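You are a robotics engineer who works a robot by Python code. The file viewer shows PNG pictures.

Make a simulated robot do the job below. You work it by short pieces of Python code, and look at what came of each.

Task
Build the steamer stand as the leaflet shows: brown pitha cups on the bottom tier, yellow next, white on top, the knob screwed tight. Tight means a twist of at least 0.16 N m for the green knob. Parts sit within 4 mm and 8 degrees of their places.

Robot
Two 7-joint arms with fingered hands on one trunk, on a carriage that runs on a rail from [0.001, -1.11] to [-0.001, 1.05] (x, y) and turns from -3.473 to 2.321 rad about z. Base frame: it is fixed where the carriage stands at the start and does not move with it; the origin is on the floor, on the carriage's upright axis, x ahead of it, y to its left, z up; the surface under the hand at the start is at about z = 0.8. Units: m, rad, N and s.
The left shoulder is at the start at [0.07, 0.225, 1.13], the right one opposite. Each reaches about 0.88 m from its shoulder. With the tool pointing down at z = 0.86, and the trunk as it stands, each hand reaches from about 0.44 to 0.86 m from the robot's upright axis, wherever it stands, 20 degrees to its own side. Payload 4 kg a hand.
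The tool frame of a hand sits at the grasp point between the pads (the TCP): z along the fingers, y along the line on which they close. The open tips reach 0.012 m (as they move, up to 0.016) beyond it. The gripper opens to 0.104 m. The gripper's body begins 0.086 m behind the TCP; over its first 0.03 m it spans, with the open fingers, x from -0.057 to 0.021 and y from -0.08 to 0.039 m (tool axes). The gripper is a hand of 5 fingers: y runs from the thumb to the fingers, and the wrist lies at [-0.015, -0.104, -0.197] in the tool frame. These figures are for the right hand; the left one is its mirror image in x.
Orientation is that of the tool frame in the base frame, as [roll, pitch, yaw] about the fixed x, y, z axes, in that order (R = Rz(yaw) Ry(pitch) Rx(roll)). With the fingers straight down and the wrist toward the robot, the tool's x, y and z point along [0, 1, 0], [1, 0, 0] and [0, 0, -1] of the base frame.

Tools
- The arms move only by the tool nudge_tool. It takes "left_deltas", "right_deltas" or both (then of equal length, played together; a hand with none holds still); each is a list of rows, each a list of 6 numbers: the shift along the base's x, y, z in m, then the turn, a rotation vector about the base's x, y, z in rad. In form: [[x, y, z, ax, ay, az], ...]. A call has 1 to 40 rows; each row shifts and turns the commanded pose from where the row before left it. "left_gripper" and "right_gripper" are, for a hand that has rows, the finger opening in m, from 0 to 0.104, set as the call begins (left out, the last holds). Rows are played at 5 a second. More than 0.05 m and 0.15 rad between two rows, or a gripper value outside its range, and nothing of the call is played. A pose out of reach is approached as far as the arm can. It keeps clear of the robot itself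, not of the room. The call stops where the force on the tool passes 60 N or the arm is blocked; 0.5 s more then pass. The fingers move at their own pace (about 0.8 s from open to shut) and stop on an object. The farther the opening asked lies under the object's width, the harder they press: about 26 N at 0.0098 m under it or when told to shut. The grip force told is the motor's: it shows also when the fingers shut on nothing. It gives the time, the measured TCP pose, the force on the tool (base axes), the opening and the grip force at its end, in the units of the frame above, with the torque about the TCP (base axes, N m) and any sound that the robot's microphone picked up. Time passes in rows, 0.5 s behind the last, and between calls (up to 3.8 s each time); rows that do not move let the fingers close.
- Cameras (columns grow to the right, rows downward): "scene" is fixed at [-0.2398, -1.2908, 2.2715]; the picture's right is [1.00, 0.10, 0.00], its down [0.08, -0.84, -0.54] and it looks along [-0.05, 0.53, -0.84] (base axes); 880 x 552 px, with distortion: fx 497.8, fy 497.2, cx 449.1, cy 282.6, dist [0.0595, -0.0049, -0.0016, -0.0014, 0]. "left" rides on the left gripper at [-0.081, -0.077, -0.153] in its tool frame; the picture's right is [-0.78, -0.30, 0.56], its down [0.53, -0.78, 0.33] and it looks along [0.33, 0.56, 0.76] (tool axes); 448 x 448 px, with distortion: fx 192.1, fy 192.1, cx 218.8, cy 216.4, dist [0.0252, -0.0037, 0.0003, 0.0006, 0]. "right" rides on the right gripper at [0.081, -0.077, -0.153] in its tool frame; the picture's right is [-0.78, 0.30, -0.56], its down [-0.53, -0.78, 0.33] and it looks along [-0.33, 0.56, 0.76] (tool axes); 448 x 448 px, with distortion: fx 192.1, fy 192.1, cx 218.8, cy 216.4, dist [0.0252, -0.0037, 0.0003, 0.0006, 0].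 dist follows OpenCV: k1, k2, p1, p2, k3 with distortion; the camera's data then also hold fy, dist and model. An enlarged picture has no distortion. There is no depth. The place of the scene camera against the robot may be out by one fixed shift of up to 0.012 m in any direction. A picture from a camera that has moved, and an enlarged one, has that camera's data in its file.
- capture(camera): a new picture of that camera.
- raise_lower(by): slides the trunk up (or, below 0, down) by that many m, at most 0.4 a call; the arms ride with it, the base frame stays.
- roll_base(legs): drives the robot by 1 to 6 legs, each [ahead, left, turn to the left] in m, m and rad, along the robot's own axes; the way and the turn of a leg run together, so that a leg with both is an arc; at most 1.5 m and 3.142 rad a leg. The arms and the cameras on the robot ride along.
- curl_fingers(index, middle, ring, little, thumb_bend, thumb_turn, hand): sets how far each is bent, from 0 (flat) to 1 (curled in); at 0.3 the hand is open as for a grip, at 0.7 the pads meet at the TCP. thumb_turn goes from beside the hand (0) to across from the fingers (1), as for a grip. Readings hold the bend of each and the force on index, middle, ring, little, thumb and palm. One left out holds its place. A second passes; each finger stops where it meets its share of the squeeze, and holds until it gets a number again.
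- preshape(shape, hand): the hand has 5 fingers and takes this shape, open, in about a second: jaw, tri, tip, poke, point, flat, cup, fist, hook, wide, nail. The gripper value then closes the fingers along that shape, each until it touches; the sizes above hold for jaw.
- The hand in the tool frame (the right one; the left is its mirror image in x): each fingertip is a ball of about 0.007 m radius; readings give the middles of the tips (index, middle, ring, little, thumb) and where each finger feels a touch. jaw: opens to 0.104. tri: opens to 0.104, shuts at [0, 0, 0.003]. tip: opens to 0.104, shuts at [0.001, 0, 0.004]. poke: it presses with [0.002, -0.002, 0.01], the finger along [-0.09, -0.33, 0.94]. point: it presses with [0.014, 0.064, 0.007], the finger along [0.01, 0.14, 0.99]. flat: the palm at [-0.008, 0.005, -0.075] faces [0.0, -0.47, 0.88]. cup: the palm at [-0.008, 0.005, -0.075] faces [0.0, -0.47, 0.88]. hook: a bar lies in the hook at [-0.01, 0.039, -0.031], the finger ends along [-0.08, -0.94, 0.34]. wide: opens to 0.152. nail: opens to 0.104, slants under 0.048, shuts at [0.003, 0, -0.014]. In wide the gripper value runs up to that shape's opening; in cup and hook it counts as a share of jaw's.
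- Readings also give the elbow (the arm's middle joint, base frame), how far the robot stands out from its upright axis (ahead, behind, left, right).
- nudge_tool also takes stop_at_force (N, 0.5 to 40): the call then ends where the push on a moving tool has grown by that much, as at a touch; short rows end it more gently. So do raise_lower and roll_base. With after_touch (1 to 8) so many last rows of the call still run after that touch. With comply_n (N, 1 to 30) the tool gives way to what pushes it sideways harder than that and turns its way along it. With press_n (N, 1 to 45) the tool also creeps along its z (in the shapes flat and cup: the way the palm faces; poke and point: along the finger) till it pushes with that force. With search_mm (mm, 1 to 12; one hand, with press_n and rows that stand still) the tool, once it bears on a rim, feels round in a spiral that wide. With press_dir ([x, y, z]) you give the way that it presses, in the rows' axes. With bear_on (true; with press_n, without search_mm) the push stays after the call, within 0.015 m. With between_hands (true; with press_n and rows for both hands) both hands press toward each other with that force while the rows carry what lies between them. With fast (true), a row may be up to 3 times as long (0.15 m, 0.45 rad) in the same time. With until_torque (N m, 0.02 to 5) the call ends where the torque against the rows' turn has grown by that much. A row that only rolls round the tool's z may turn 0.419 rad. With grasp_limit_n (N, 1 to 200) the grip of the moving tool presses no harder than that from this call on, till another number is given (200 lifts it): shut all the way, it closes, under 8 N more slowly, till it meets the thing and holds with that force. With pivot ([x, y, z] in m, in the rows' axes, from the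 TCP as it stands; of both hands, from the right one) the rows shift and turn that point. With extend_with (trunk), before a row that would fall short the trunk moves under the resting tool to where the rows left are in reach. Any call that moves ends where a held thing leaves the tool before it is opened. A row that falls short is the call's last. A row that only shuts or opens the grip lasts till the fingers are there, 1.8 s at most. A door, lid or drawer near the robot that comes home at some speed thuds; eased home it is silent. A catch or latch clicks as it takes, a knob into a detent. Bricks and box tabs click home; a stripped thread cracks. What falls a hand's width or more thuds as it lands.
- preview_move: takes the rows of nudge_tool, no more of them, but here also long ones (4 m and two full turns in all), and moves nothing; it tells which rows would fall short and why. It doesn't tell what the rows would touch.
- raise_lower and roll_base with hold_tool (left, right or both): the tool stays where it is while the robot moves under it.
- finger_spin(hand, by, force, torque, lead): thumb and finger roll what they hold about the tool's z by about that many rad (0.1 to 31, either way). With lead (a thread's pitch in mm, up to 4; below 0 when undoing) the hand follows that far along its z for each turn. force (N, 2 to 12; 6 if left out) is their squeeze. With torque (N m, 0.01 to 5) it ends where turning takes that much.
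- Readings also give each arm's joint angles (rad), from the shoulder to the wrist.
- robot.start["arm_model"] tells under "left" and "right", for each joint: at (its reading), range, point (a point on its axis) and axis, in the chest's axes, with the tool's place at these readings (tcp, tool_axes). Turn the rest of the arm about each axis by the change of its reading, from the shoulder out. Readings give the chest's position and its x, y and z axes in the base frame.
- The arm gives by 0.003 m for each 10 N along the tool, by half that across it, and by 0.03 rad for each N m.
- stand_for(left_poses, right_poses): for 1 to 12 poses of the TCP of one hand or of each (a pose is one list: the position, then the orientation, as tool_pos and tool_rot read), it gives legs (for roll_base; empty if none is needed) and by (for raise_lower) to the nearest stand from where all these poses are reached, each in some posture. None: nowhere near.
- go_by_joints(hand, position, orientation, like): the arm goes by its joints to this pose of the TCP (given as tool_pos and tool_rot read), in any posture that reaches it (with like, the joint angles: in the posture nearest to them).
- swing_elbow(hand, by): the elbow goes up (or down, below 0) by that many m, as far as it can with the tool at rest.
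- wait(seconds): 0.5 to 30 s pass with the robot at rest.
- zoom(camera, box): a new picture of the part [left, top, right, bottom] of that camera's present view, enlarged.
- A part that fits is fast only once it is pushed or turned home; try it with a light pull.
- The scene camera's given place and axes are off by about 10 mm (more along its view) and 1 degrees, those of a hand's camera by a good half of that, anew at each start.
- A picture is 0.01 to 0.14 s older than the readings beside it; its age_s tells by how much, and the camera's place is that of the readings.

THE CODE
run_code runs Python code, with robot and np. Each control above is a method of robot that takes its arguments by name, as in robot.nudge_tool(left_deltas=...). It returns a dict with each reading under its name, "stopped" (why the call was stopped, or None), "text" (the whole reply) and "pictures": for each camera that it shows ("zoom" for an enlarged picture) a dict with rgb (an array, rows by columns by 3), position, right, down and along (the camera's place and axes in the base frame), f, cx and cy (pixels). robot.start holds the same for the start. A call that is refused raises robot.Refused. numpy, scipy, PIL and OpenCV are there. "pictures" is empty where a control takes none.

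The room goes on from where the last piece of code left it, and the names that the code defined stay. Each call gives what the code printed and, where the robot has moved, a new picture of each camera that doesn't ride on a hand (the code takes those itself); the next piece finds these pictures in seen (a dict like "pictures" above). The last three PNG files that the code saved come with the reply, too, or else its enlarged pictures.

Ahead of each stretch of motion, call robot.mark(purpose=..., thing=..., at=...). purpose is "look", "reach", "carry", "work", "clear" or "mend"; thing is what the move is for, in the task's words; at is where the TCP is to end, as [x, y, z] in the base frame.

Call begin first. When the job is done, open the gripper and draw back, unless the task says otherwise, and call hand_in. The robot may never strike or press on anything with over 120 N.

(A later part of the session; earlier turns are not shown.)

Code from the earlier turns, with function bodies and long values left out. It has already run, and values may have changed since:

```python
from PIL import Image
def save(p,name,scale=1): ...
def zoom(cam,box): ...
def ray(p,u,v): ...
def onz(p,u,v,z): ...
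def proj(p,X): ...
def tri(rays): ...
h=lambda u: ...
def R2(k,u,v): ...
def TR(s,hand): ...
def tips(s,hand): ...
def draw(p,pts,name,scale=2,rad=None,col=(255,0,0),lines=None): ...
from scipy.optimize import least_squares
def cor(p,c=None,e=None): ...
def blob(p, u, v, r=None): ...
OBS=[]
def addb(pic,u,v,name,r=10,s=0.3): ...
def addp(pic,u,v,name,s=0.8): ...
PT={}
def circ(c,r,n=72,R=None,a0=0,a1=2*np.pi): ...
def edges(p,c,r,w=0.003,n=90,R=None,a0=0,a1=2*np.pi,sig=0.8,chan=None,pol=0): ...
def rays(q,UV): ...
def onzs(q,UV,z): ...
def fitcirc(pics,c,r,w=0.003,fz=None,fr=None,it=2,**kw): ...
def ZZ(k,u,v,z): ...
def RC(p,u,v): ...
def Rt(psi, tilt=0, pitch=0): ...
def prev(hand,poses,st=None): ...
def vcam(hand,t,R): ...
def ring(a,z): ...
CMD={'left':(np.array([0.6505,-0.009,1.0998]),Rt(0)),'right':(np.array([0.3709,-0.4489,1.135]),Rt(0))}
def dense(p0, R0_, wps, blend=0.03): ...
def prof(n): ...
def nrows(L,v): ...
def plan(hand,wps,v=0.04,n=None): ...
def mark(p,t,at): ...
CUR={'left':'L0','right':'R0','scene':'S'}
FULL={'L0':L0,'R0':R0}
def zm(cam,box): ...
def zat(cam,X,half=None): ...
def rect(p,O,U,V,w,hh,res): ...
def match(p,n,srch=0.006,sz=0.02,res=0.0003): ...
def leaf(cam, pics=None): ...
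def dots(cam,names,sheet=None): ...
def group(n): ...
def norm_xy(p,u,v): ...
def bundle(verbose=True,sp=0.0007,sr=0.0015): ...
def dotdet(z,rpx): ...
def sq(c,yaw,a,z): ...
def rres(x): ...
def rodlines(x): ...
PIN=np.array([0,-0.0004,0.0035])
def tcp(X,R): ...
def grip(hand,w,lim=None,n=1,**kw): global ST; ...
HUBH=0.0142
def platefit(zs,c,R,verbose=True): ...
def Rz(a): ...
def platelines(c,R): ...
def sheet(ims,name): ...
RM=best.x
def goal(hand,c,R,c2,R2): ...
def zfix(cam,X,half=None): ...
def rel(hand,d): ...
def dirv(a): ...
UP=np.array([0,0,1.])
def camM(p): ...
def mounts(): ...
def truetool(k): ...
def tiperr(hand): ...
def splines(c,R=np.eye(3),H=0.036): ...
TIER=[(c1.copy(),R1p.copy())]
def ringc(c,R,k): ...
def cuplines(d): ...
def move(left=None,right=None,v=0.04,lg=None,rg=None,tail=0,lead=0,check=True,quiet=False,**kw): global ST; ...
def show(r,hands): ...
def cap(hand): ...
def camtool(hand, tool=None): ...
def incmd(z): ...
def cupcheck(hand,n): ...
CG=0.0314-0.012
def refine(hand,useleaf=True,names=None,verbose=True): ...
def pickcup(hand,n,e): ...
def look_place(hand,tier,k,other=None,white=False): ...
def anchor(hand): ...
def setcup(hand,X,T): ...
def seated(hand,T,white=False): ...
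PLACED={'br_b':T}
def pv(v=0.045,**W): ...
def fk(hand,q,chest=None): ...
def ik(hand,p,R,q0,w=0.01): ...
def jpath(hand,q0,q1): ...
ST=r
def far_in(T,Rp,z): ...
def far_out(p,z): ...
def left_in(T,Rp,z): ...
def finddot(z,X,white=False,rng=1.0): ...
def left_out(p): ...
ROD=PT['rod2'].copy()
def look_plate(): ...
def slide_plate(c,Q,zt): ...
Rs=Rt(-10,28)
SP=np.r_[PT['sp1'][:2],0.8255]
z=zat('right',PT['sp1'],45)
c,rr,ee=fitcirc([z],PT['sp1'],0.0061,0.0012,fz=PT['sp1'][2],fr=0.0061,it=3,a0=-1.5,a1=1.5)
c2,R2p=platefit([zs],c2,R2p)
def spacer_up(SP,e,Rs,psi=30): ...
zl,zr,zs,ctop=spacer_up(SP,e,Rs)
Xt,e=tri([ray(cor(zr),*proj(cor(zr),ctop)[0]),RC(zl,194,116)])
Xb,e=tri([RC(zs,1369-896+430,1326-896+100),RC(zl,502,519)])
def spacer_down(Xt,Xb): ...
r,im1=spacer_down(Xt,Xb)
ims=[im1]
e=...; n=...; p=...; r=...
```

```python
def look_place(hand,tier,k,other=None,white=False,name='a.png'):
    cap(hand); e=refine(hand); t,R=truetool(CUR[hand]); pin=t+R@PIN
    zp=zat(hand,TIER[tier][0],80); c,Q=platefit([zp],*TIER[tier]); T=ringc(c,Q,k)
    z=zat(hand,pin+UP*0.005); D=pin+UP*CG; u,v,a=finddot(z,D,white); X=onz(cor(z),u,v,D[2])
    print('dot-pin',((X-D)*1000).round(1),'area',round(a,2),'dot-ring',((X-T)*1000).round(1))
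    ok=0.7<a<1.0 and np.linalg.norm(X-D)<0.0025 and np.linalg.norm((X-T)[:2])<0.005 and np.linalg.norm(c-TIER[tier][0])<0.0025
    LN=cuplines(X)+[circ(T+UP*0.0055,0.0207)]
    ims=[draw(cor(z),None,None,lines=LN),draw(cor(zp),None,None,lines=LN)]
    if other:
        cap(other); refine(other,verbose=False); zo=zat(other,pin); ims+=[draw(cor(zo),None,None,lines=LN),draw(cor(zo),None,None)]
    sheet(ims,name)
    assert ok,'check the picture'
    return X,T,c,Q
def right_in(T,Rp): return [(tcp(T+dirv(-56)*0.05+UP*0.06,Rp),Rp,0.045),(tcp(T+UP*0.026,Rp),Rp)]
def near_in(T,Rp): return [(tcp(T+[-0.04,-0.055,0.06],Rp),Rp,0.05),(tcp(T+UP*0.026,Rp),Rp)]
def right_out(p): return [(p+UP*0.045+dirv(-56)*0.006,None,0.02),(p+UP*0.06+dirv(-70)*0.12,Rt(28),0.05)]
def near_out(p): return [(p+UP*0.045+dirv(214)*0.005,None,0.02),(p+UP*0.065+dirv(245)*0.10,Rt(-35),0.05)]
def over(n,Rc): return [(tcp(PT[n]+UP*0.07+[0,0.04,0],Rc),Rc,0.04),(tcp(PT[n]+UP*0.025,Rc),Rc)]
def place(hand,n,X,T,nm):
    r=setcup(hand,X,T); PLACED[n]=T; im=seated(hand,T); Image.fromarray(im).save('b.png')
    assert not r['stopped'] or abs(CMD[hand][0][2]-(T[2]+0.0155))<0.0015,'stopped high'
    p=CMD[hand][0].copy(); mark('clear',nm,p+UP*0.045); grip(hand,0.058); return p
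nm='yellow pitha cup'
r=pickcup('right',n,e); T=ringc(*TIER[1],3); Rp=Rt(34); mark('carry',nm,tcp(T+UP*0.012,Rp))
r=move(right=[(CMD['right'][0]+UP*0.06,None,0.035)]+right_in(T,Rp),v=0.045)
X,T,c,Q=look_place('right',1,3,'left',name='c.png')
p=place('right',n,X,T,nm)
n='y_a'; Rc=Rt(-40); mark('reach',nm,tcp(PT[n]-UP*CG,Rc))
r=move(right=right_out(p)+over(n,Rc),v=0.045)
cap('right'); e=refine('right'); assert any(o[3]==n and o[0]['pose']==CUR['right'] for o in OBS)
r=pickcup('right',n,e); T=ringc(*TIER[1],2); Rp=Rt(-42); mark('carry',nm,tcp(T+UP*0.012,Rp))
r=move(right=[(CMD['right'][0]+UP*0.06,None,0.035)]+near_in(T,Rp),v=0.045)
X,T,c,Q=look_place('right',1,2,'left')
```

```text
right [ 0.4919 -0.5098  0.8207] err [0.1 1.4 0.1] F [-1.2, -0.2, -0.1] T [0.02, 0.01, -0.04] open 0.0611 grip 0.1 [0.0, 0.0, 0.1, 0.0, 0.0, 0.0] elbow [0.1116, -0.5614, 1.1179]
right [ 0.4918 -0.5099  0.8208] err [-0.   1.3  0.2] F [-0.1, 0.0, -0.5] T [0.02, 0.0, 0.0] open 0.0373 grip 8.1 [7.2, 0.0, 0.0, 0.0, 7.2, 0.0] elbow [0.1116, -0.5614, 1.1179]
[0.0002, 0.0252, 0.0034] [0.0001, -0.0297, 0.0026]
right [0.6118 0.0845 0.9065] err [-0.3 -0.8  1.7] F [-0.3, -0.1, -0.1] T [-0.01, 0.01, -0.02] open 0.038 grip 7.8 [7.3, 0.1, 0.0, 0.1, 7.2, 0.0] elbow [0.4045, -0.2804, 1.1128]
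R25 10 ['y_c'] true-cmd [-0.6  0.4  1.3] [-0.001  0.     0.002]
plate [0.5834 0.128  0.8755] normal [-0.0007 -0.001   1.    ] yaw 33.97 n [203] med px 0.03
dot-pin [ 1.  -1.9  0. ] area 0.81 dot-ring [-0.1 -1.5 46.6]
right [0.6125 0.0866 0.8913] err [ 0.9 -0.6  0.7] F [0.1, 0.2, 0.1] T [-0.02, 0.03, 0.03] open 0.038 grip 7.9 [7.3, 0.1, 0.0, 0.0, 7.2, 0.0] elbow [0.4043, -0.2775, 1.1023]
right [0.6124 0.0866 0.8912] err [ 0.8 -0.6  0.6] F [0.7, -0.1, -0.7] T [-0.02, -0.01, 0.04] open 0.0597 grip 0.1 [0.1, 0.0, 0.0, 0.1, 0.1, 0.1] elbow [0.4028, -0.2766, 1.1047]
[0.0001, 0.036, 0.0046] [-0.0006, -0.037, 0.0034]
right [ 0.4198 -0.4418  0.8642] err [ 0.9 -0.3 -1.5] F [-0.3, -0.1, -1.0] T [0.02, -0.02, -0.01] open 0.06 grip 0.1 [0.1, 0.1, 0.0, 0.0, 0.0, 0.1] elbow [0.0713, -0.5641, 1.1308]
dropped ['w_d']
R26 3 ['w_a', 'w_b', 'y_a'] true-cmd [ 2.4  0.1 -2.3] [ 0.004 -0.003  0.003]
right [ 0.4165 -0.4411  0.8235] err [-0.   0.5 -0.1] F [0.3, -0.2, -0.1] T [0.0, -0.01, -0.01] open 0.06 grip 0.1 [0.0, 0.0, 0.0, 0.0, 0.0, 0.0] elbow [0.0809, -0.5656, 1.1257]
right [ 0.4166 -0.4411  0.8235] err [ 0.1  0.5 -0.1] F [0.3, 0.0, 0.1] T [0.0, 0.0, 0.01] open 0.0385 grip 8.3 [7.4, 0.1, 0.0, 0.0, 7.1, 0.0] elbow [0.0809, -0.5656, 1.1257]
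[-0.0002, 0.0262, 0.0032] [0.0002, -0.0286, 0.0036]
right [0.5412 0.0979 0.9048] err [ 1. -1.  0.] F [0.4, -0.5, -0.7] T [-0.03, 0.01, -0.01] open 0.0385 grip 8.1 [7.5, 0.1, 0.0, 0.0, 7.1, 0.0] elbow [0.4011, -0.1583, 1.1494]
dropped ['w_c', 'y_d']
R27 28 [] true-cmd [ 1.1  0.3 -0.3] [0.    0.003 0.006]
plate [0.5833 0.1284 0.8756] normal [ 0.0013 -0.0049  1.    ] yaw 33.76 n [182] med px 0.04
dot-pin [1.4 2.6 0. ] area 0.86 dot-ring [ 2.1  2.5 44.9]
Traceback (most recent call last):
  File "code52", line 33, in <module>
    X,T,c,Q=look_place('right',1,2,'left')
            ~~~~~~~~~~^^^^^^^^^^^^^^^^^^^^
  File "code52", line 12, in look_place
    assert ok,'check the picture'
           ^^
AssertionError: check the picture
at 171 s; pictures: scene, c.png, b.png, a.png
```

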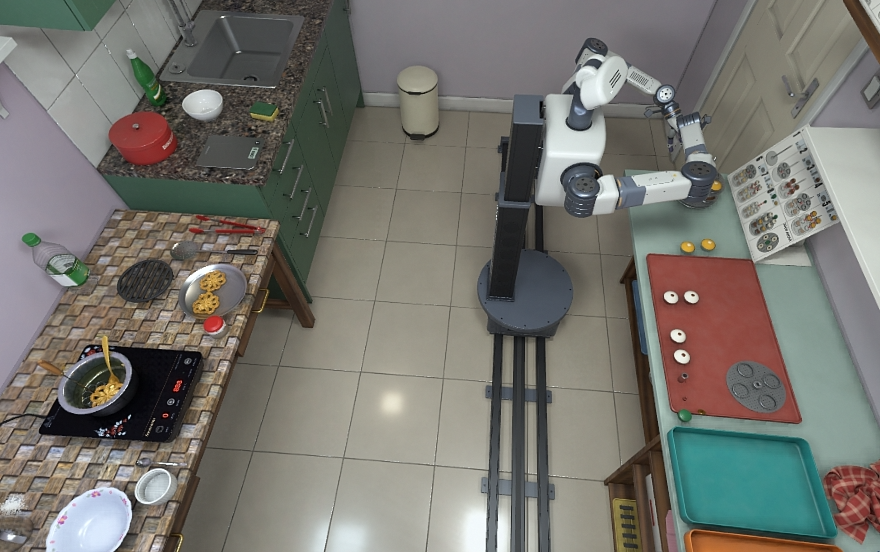

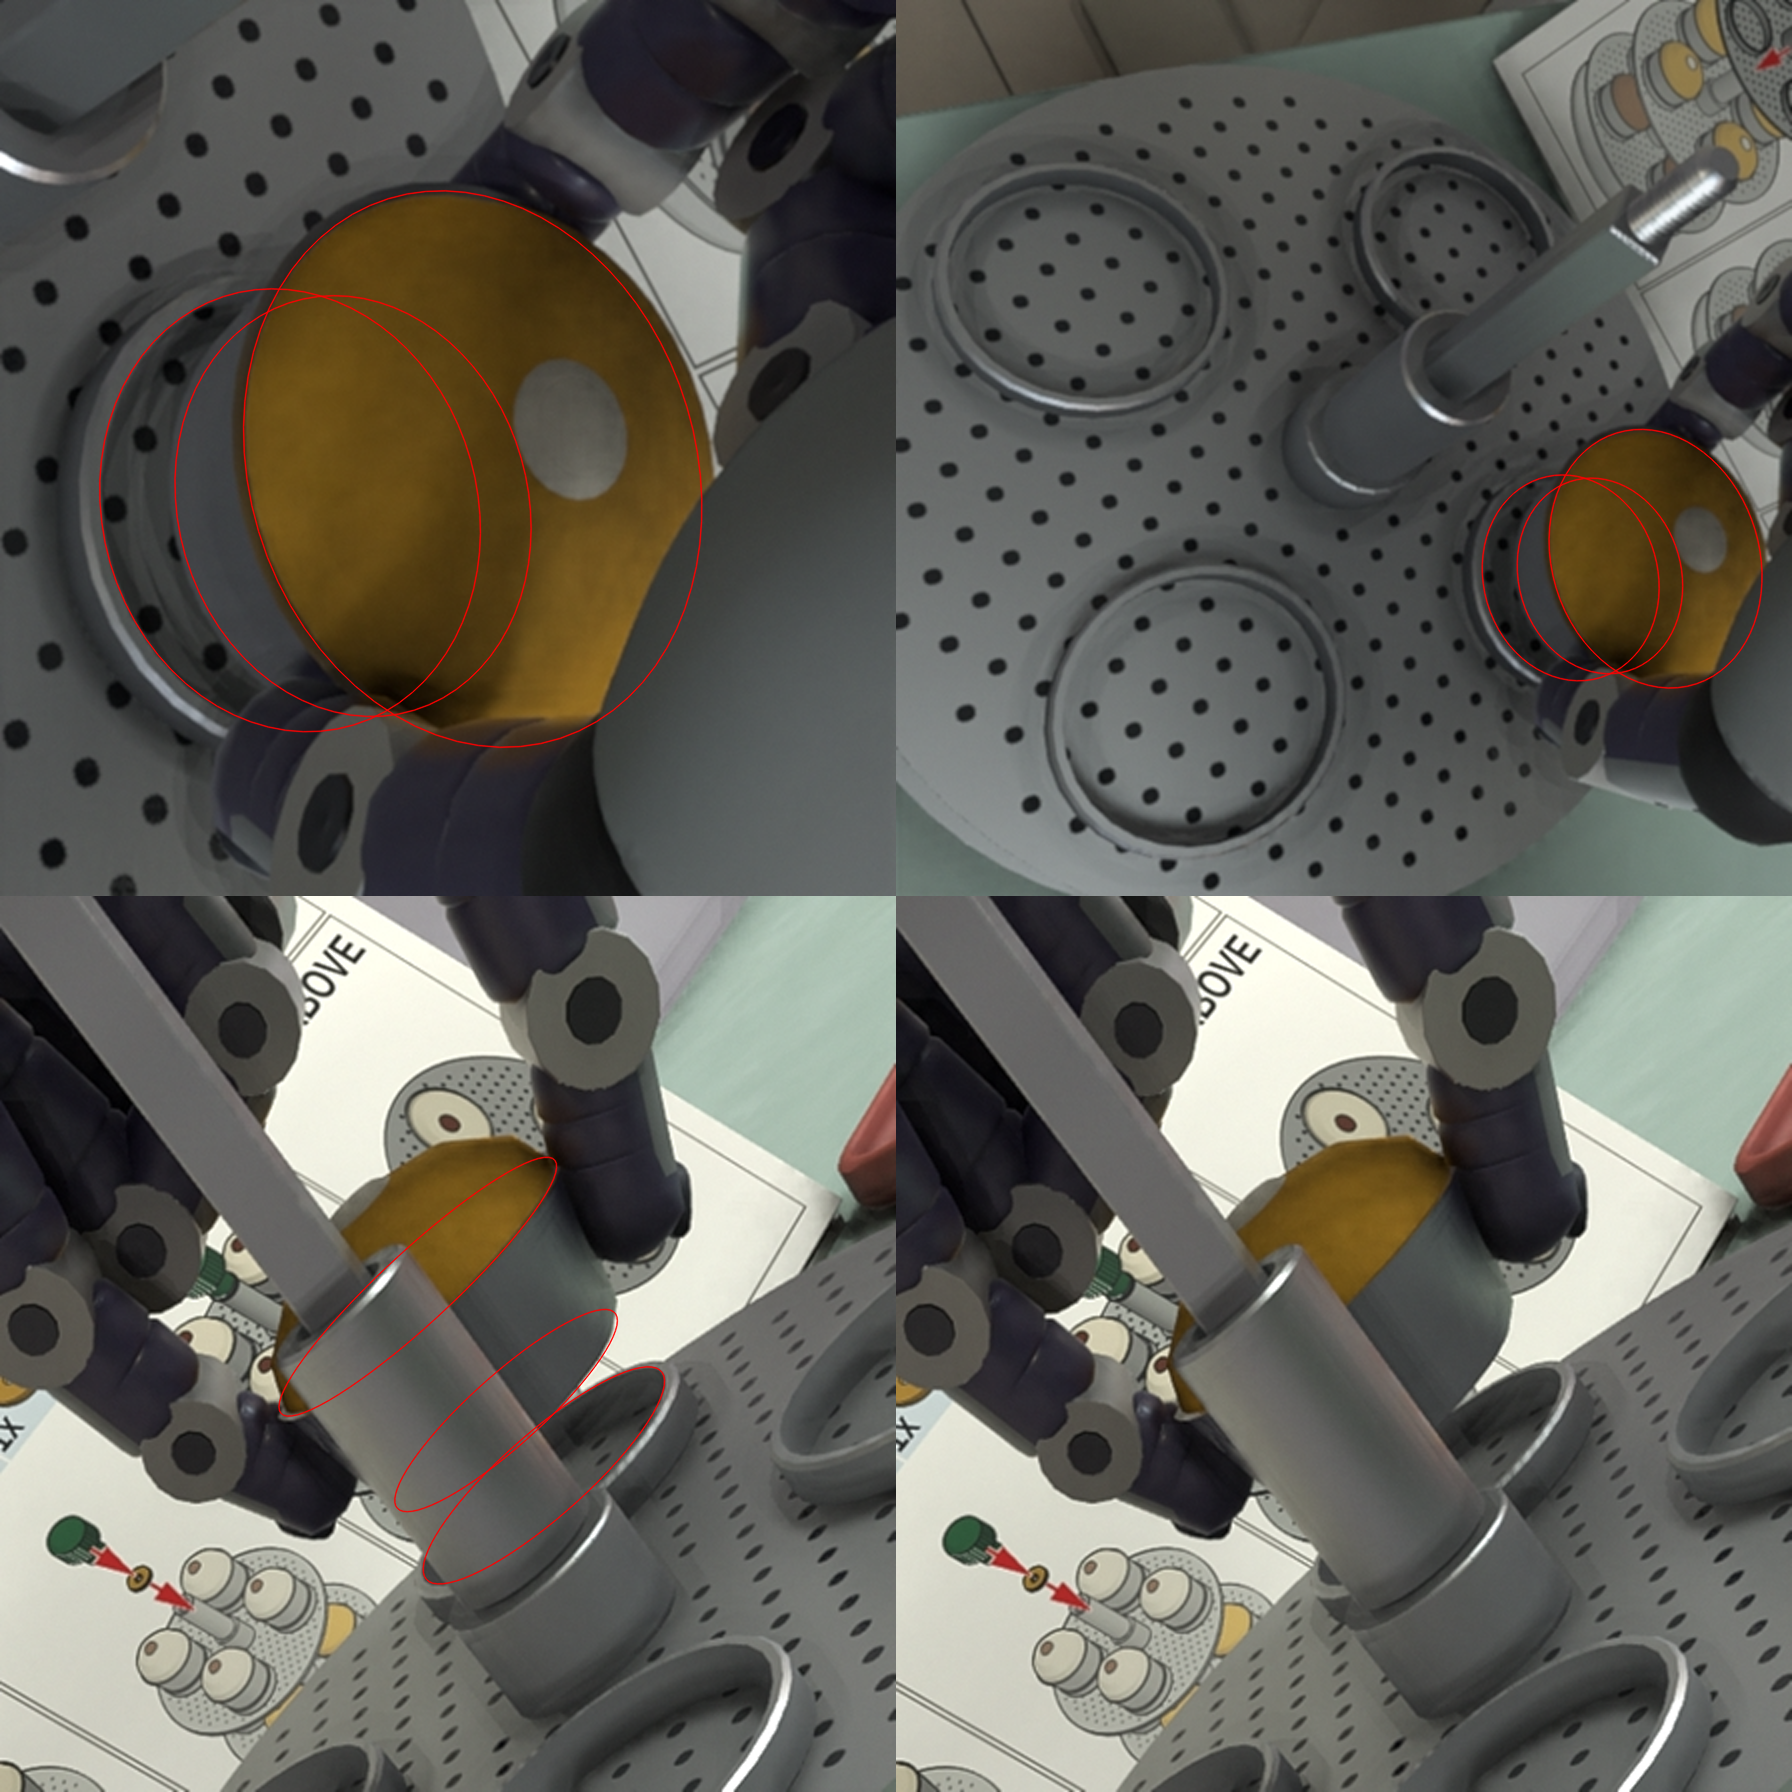

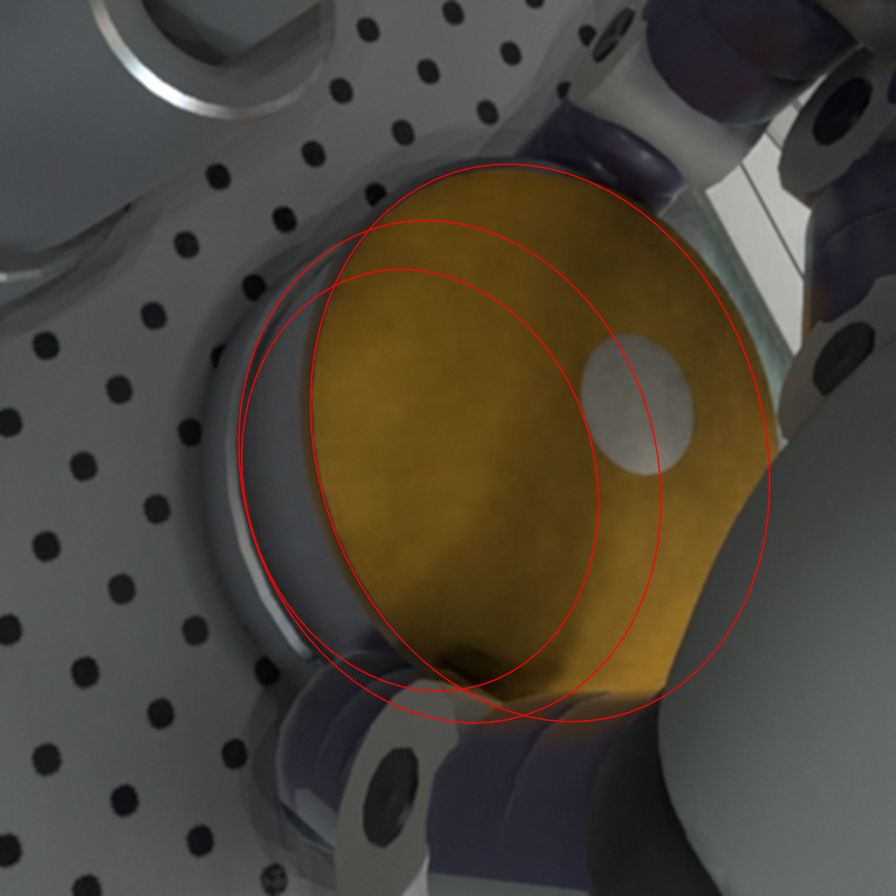

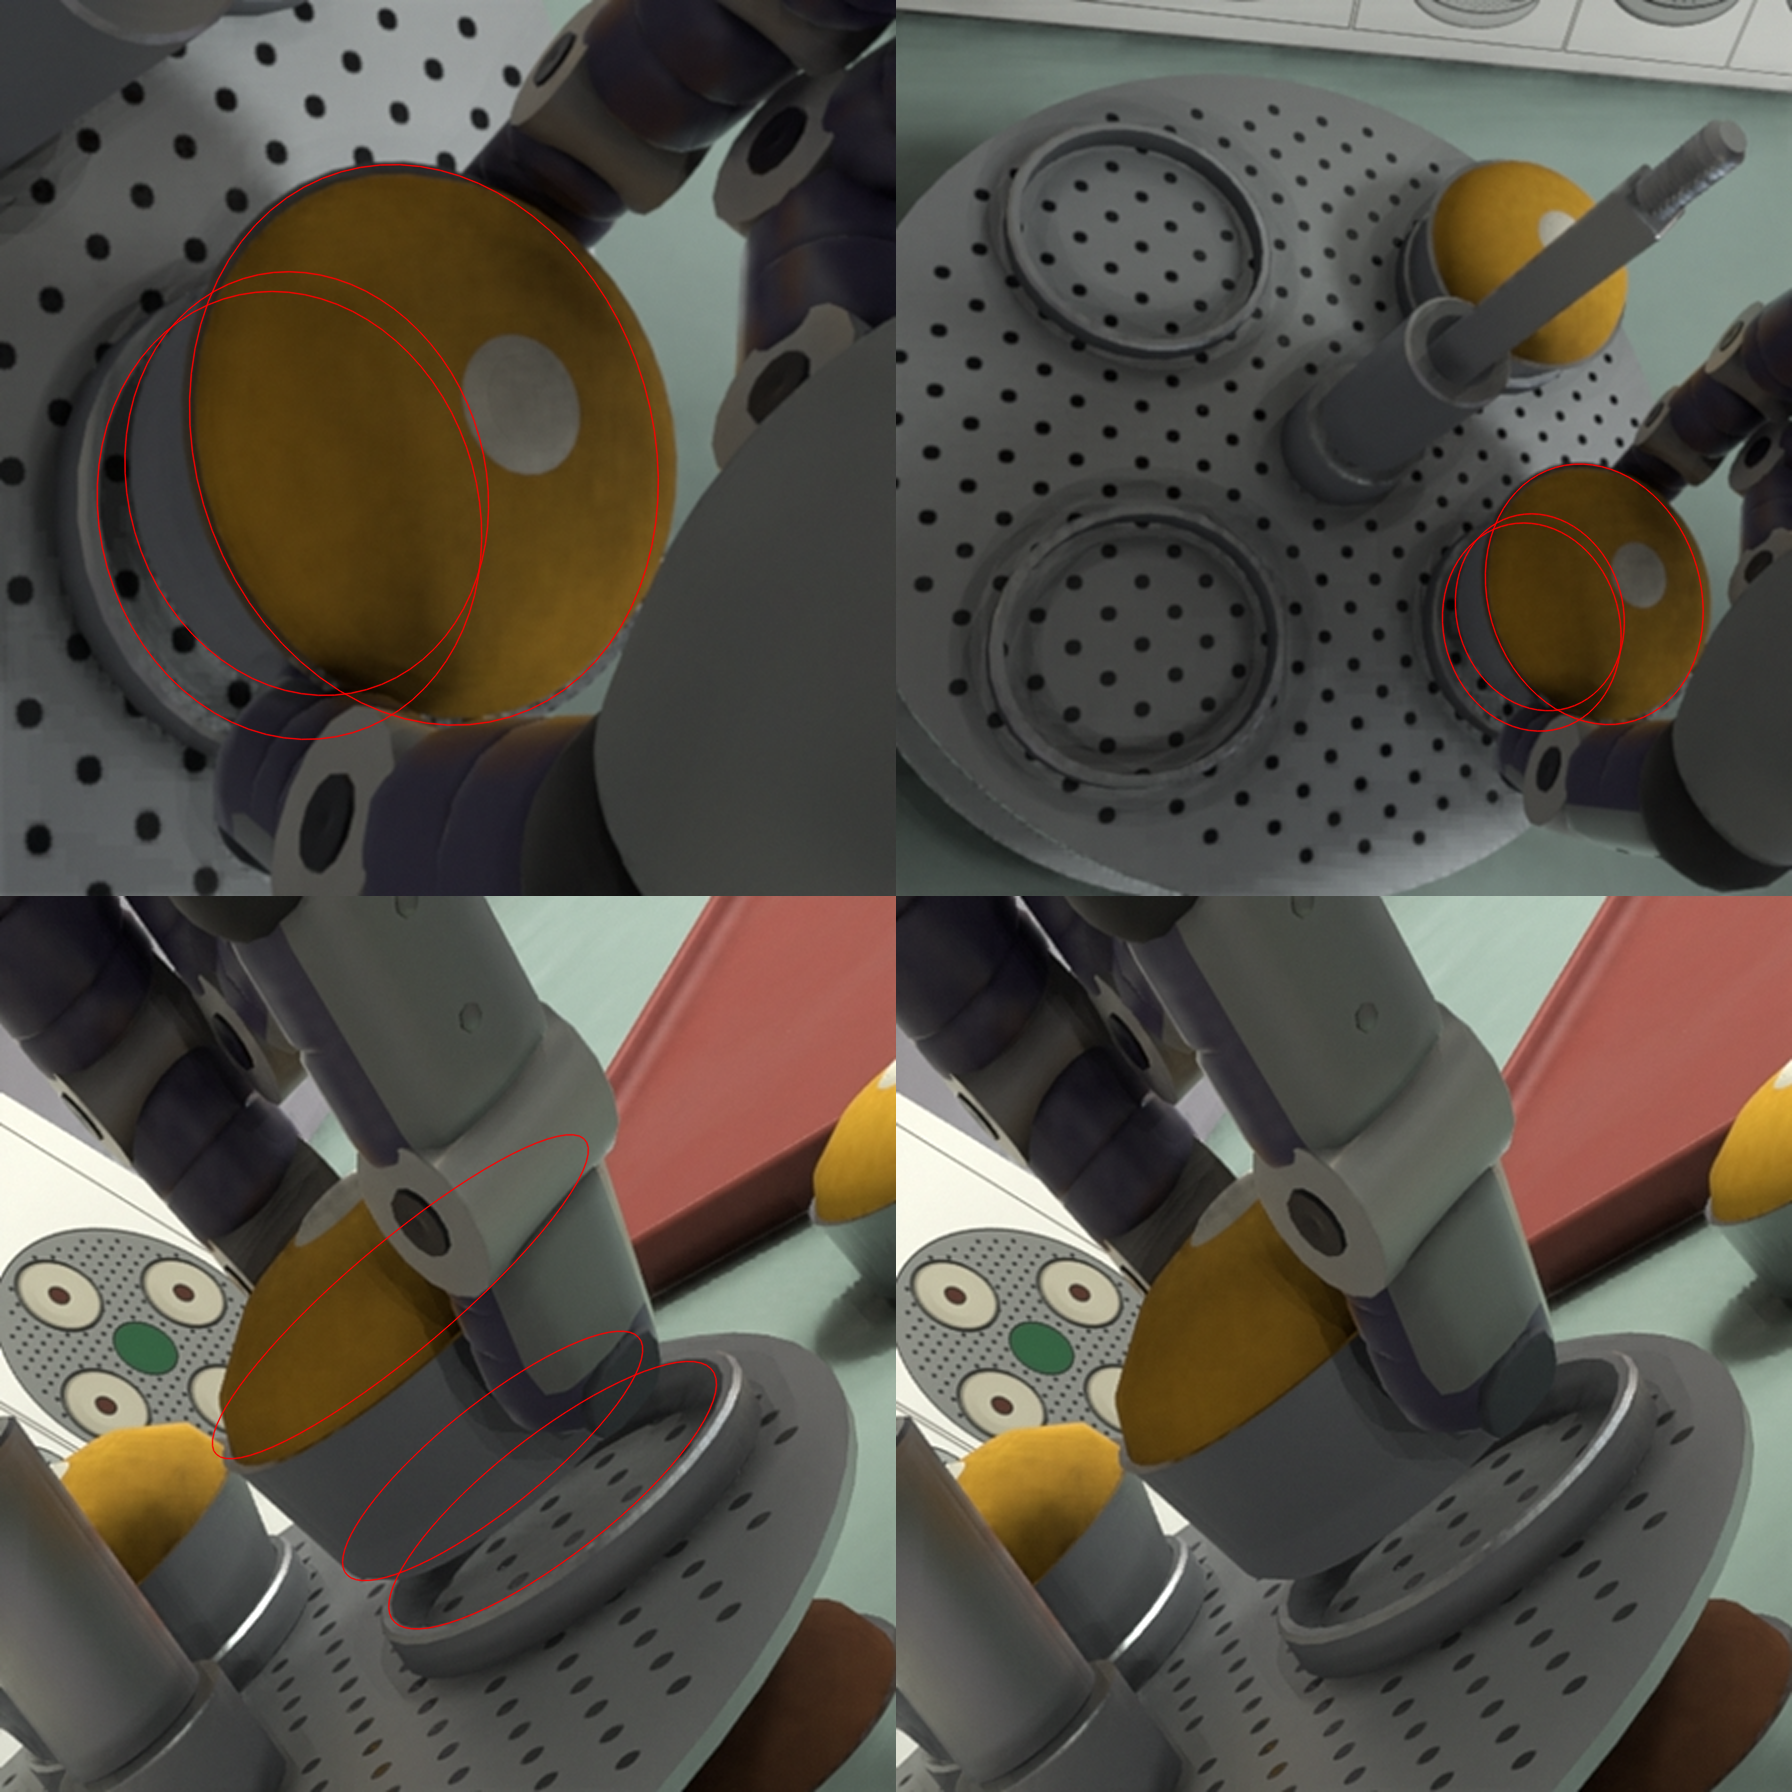

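```python
cp=cor(FULL[CUR['right']])['position']; X=X+(X-cp)/(X-cp)[2]*(-0.0009); print((X-T)*1000)
p=place('right',n,X,T,nm)
n='y_d'; Rc=Rt(-35); Rg=Rt(-42,25); G3=np.r_[PT['hub3'][:2],0.8192]
W_R=near_out(p)+[([0.58,-0.45,0.94],Rt(-42,15),0.1),(tcp(G3+UP*0.05,Rg),Rg)]
print(pv(right=W_R+[(tcp(G3,Rg),Rg)]))
W_L=[([0.50,0.29,0.90],Rt(-48,0,12),0.03),([0.425,0.19,0.92],Rt(-40),0.06),([0.44,-0.04,0.91],Rc,0.06),(tcp(PT[n]+UP*0.025,Rc),Rc)]
print(pv(right=W_R,left=W_L))
```

```text
[ 72.8246 -16.5021  45.804 ]
right [0.4682 0.1158 0.8897] err [-0.2  0.  -0.1] F [0.3, 0.1, 0.1] T [0.0, -0.01, 0.04] open 0.0382 grip 8.5 [7.3, 0.0, 0.0, 0.0, 7.0, 0.0] elbow [0.4005, -0.1431, 1.1338]
right [0.4682 0.1157 0.8897] err [-0.2 -0.1 -0.1] F [0.4, 0.4, 0.5] T [0.01, -0.02, 0.01] open 0.0595 grip 0.1 [0.1, 0.1, 0.0, 0.1, 0.0, 0.0] elbow [0.4005, -0.1431, 1.1338]
[-0.0002, 0.036, 0.0031] [0.0004, -0.0374, 0.0024]
(23, ['every row is in reach'])
(22, ['every row is in reach'])
at 177 s; pictures: scene, b.png
```

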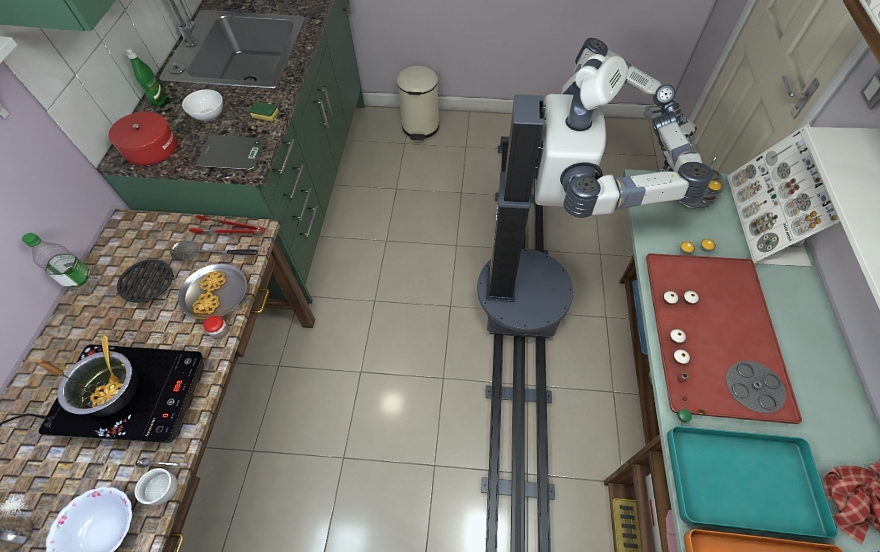

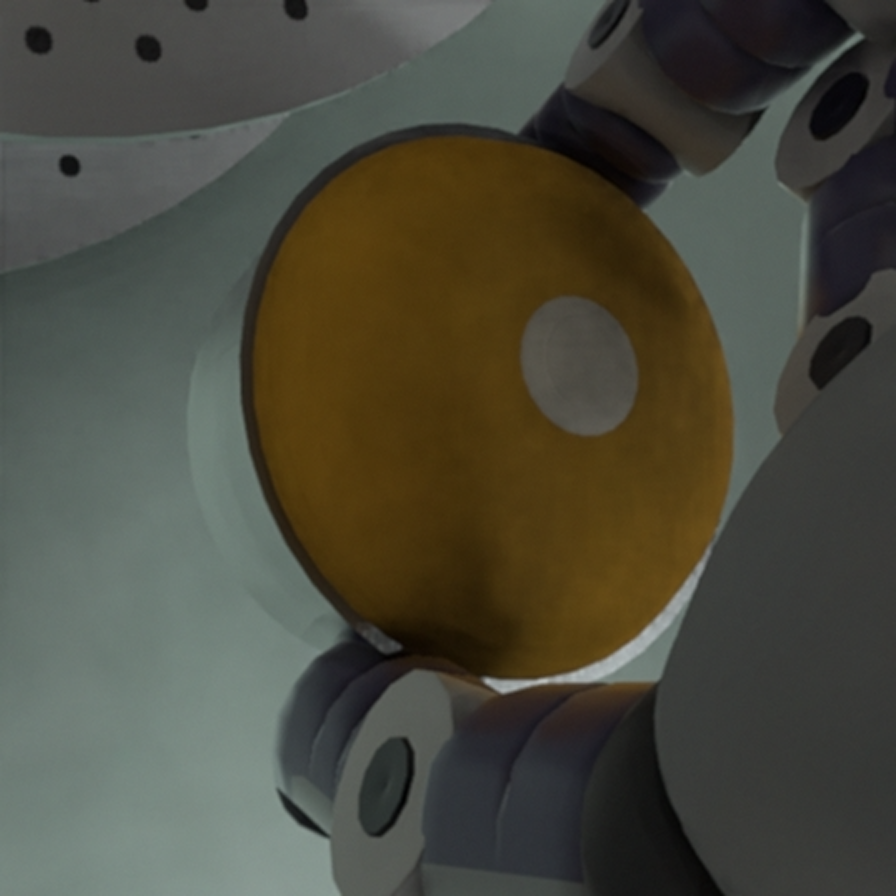

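```python
print(ST['text'].split('\n')[-8:])
del PLACED['y_a']
cap('right'); refine('right'); cap('left'); refine('left')
Y=np.array([0.468,0.116,0.815])
sheet([draw(cor(FULL[CUR['right']]),None,None),draw(cor(FULL[CUR['left']]),None,None),draw(cor(zat('right',Y,50)),None,None),draw(cor(zat('left',Y,50)),None,None)],'a.png')
```

```text
['right_joint angles: [1.578, -0.185, -1.71, 1.513, 1.152, -1.913, 2.379]', 'right_elbow: [0.4005, -0.1431, 1.1338]', "right joints allow a turn about the tool's z of: [0.873, -4.363]", 'trunk travel left (down, up): [-0.626, 0.314]', 'robot x, y, heading: [0.0004, 0.0045, 0.001]', 'stands out: [0.576, 0.228, 1.27, 1.33]', 'chest position: [-0.0003, -0.0004, 1.1332]', 'chest axes: [[1.0, 0.0, 0.0], [0.0, 1.0, 0.0], [0.0, 0.0, 1.0]]']
dropped ['w_c']
R28 23 ['w_b', 'y_c'] true-cmd [ 0.8  0.8 -0.5] [0.001 0.001 0.006]
L18 21 [] true-cmd [-1.3  0.1 -0.2] [-0.001 -0.002 -0.001]
at 177 s; pictures: a.png
```

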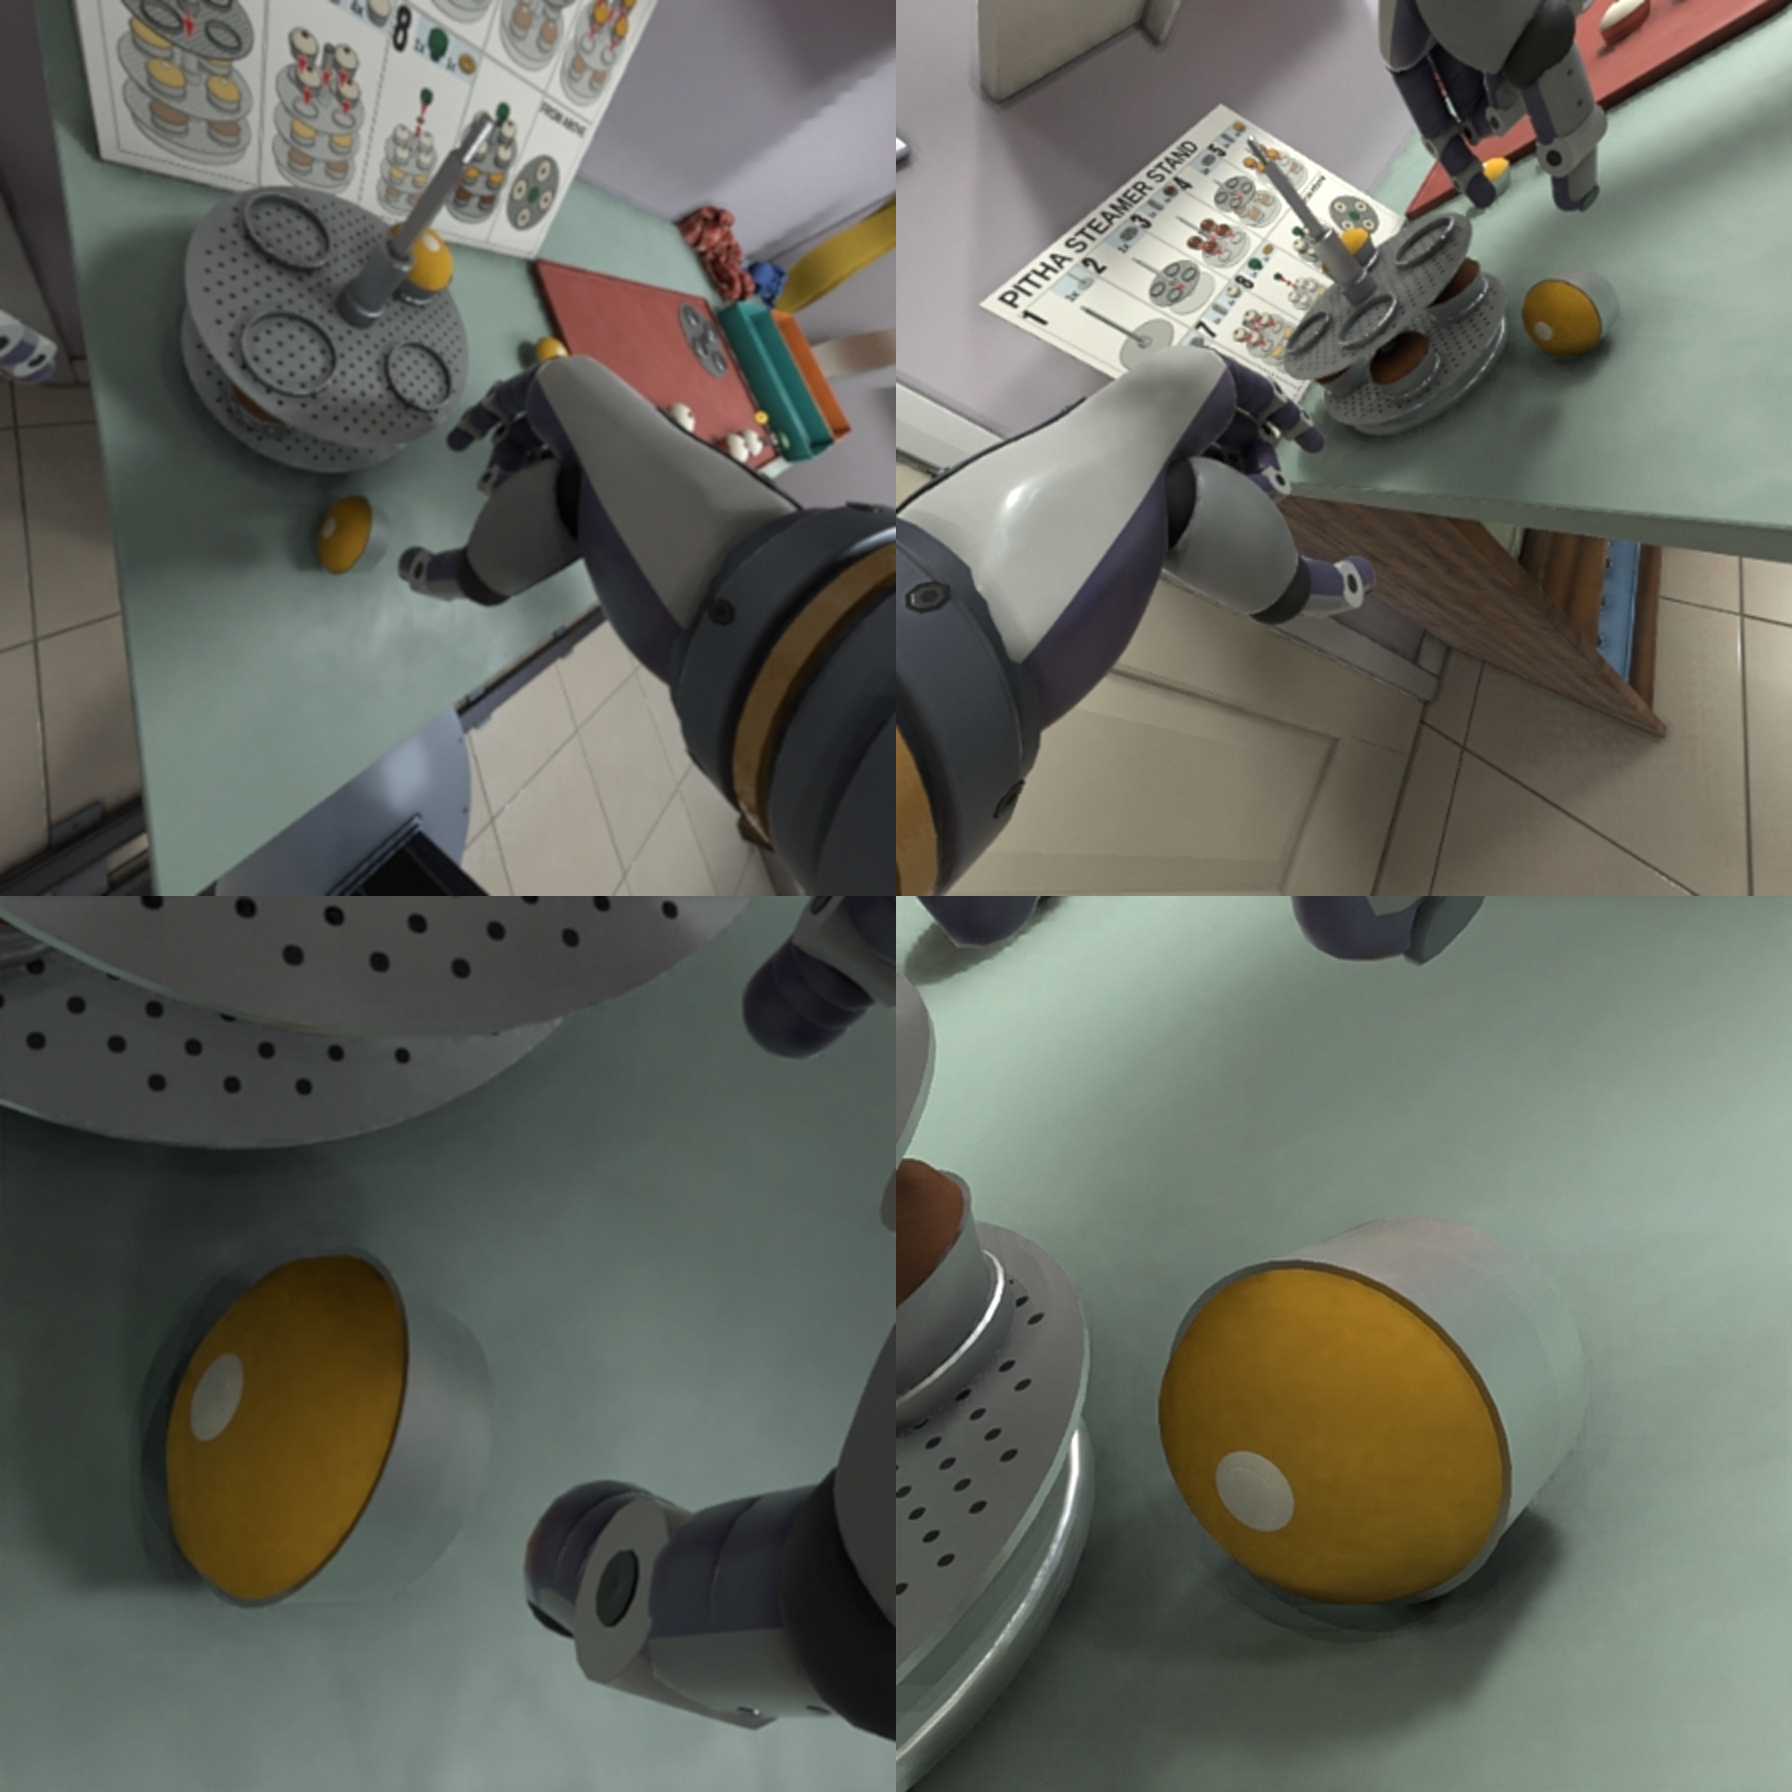

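```python
zr=zat('right',Y,50); zl=zat('left',Y,50)
Dt,e=tri([RC(zr,216,501),RC(zl,359,594)]); print('dot',Dt,e)
rimR=[(330,351),(385,372),(408,455),(392,560),(335,662),(285,701),(250,711),(215,697)]
rimL=[(272,460),(300,400),(360,368),(420,368),(500,405),(565,465),(605,540),(613,600),(590,665),(545,700)]
def axR(a):
    a=a/np.linalg.norm(a); x=np.cross(a,UP); x/=np.linalg.norm(x); return np.stack([x,np.cross(a,x),a],1)
def cres(x):
    a=np.array([np.cos(x[4])*np.cos(x[3]),np.cos(x[4])*np.sin(x[3]),np.sin(x[4])]); C=circ(x[:3],0.024,720,axR(a)); out=[]
    for z,pts in((zr,rimR),(zl,rimL)):
        uv=proj(cor(z),C)
        out+=[np.linalg.norm(uv-[h(u),h(v)],axis=1).min() for u,v in pts]
    return np.r_[out,(x[:3]+a*0.0117-Dt)/0.0003]
s=least_squares(cres,np.r_[Dt-[0,0.011,0.002],np.pi/2,0.2],x_scale=[1e-3]*3+[0.03]*2); x=s.x
AXC=np.array([np.cos(x[4])*np.cos(x[3]),np.cos(x[4])*np.sin(x[3]),np.sin(x[4])]); RIMC=x[:3]
print(RIMC,np.degrees(x[3:]),s.fun.round(1))
PC=RIMC-AXC*0.0077; print('pinch',PC,'dist to rod',np.linalg.norm((PC-ROD)[:2]))
LN=[circ(RIMC,0.024,R=axR(AXC)),circ(RIMC-AXC*0.0197,0.019,R=axR(AXC))]
sheet([draw(cor(zr),None,None,lines=LN),draw(cor(zl),None,None,lines=LN)],'a.png')
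```

```text
dot [0.4696 0.155  0.8253] [np.float64(0.00010492169392664162), np.float64(0.00010492169392673862)]
[0.4644 0.1449 0.8224] [61.6806 14.0537] [ 0.2  0.2  0.5  2.1  2.   0.7  0.6  0.5  0.1  1.7  0.9  0.2  2.8  2.3  0.6  1.   1.5  0.7  0.6 -0.3 -0.5]
pinch [0.4609 0.1383 0.8205] dist to rod 0.1227180425831227
at 177 s; pictures: a.png
```

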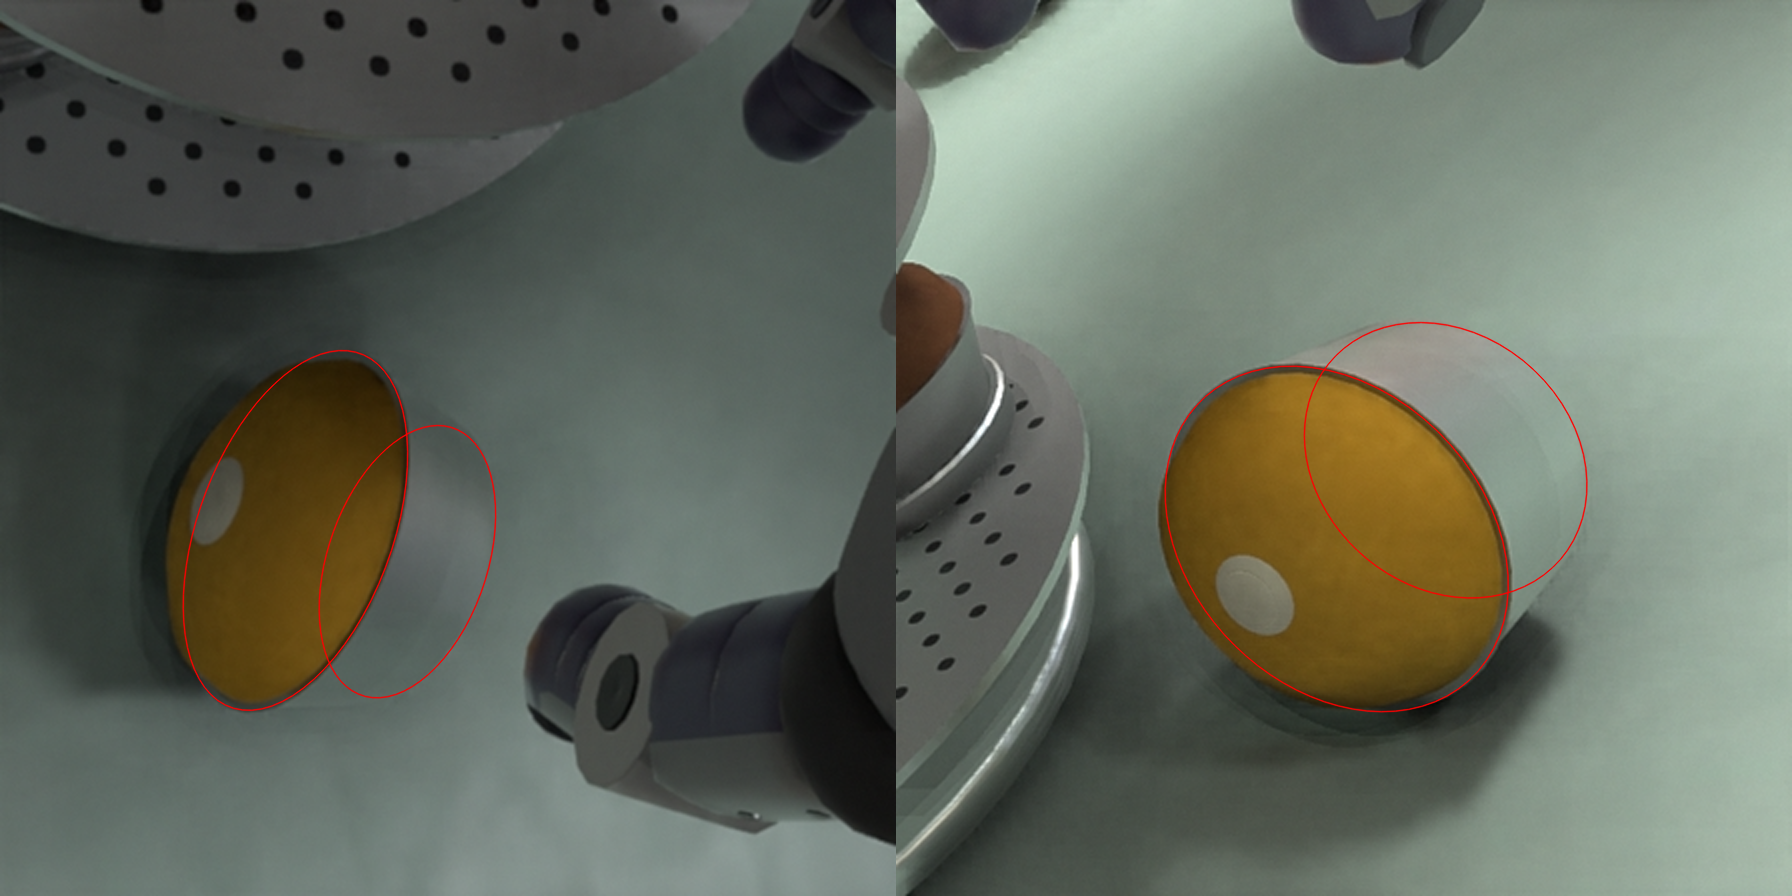

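```python
zs=zat('scene',CMD['left'][0]+[0,0.02,0.04]); zl2=zat('left',CMD['left'][0]+CMD['left'][1]@np.array([0,0.01,-0.02]),70); zr2=zat('right',CMD['left'][0],50)
save(zs,'a.png',2); sheet([draw(cor(zl2),None,None),draw(cor(zr2),None,None)],'b.png'); print(ST['left_fingertips'],ST['left_joint angles'])
```

```text
[[0.0003, 0.037, 0.0039], [0.0092, -0.0034, -0.0466], [0.0249, -0.0074, -0.0547], [0.038, -0.008, -0.0623], [0.0001, -0.0369, 0.0031]] [1.04, 1.358, -1.325, 1.812, 2.231, -0.517, -1.014]
at 177 s; pictures: a.png, b.png
```

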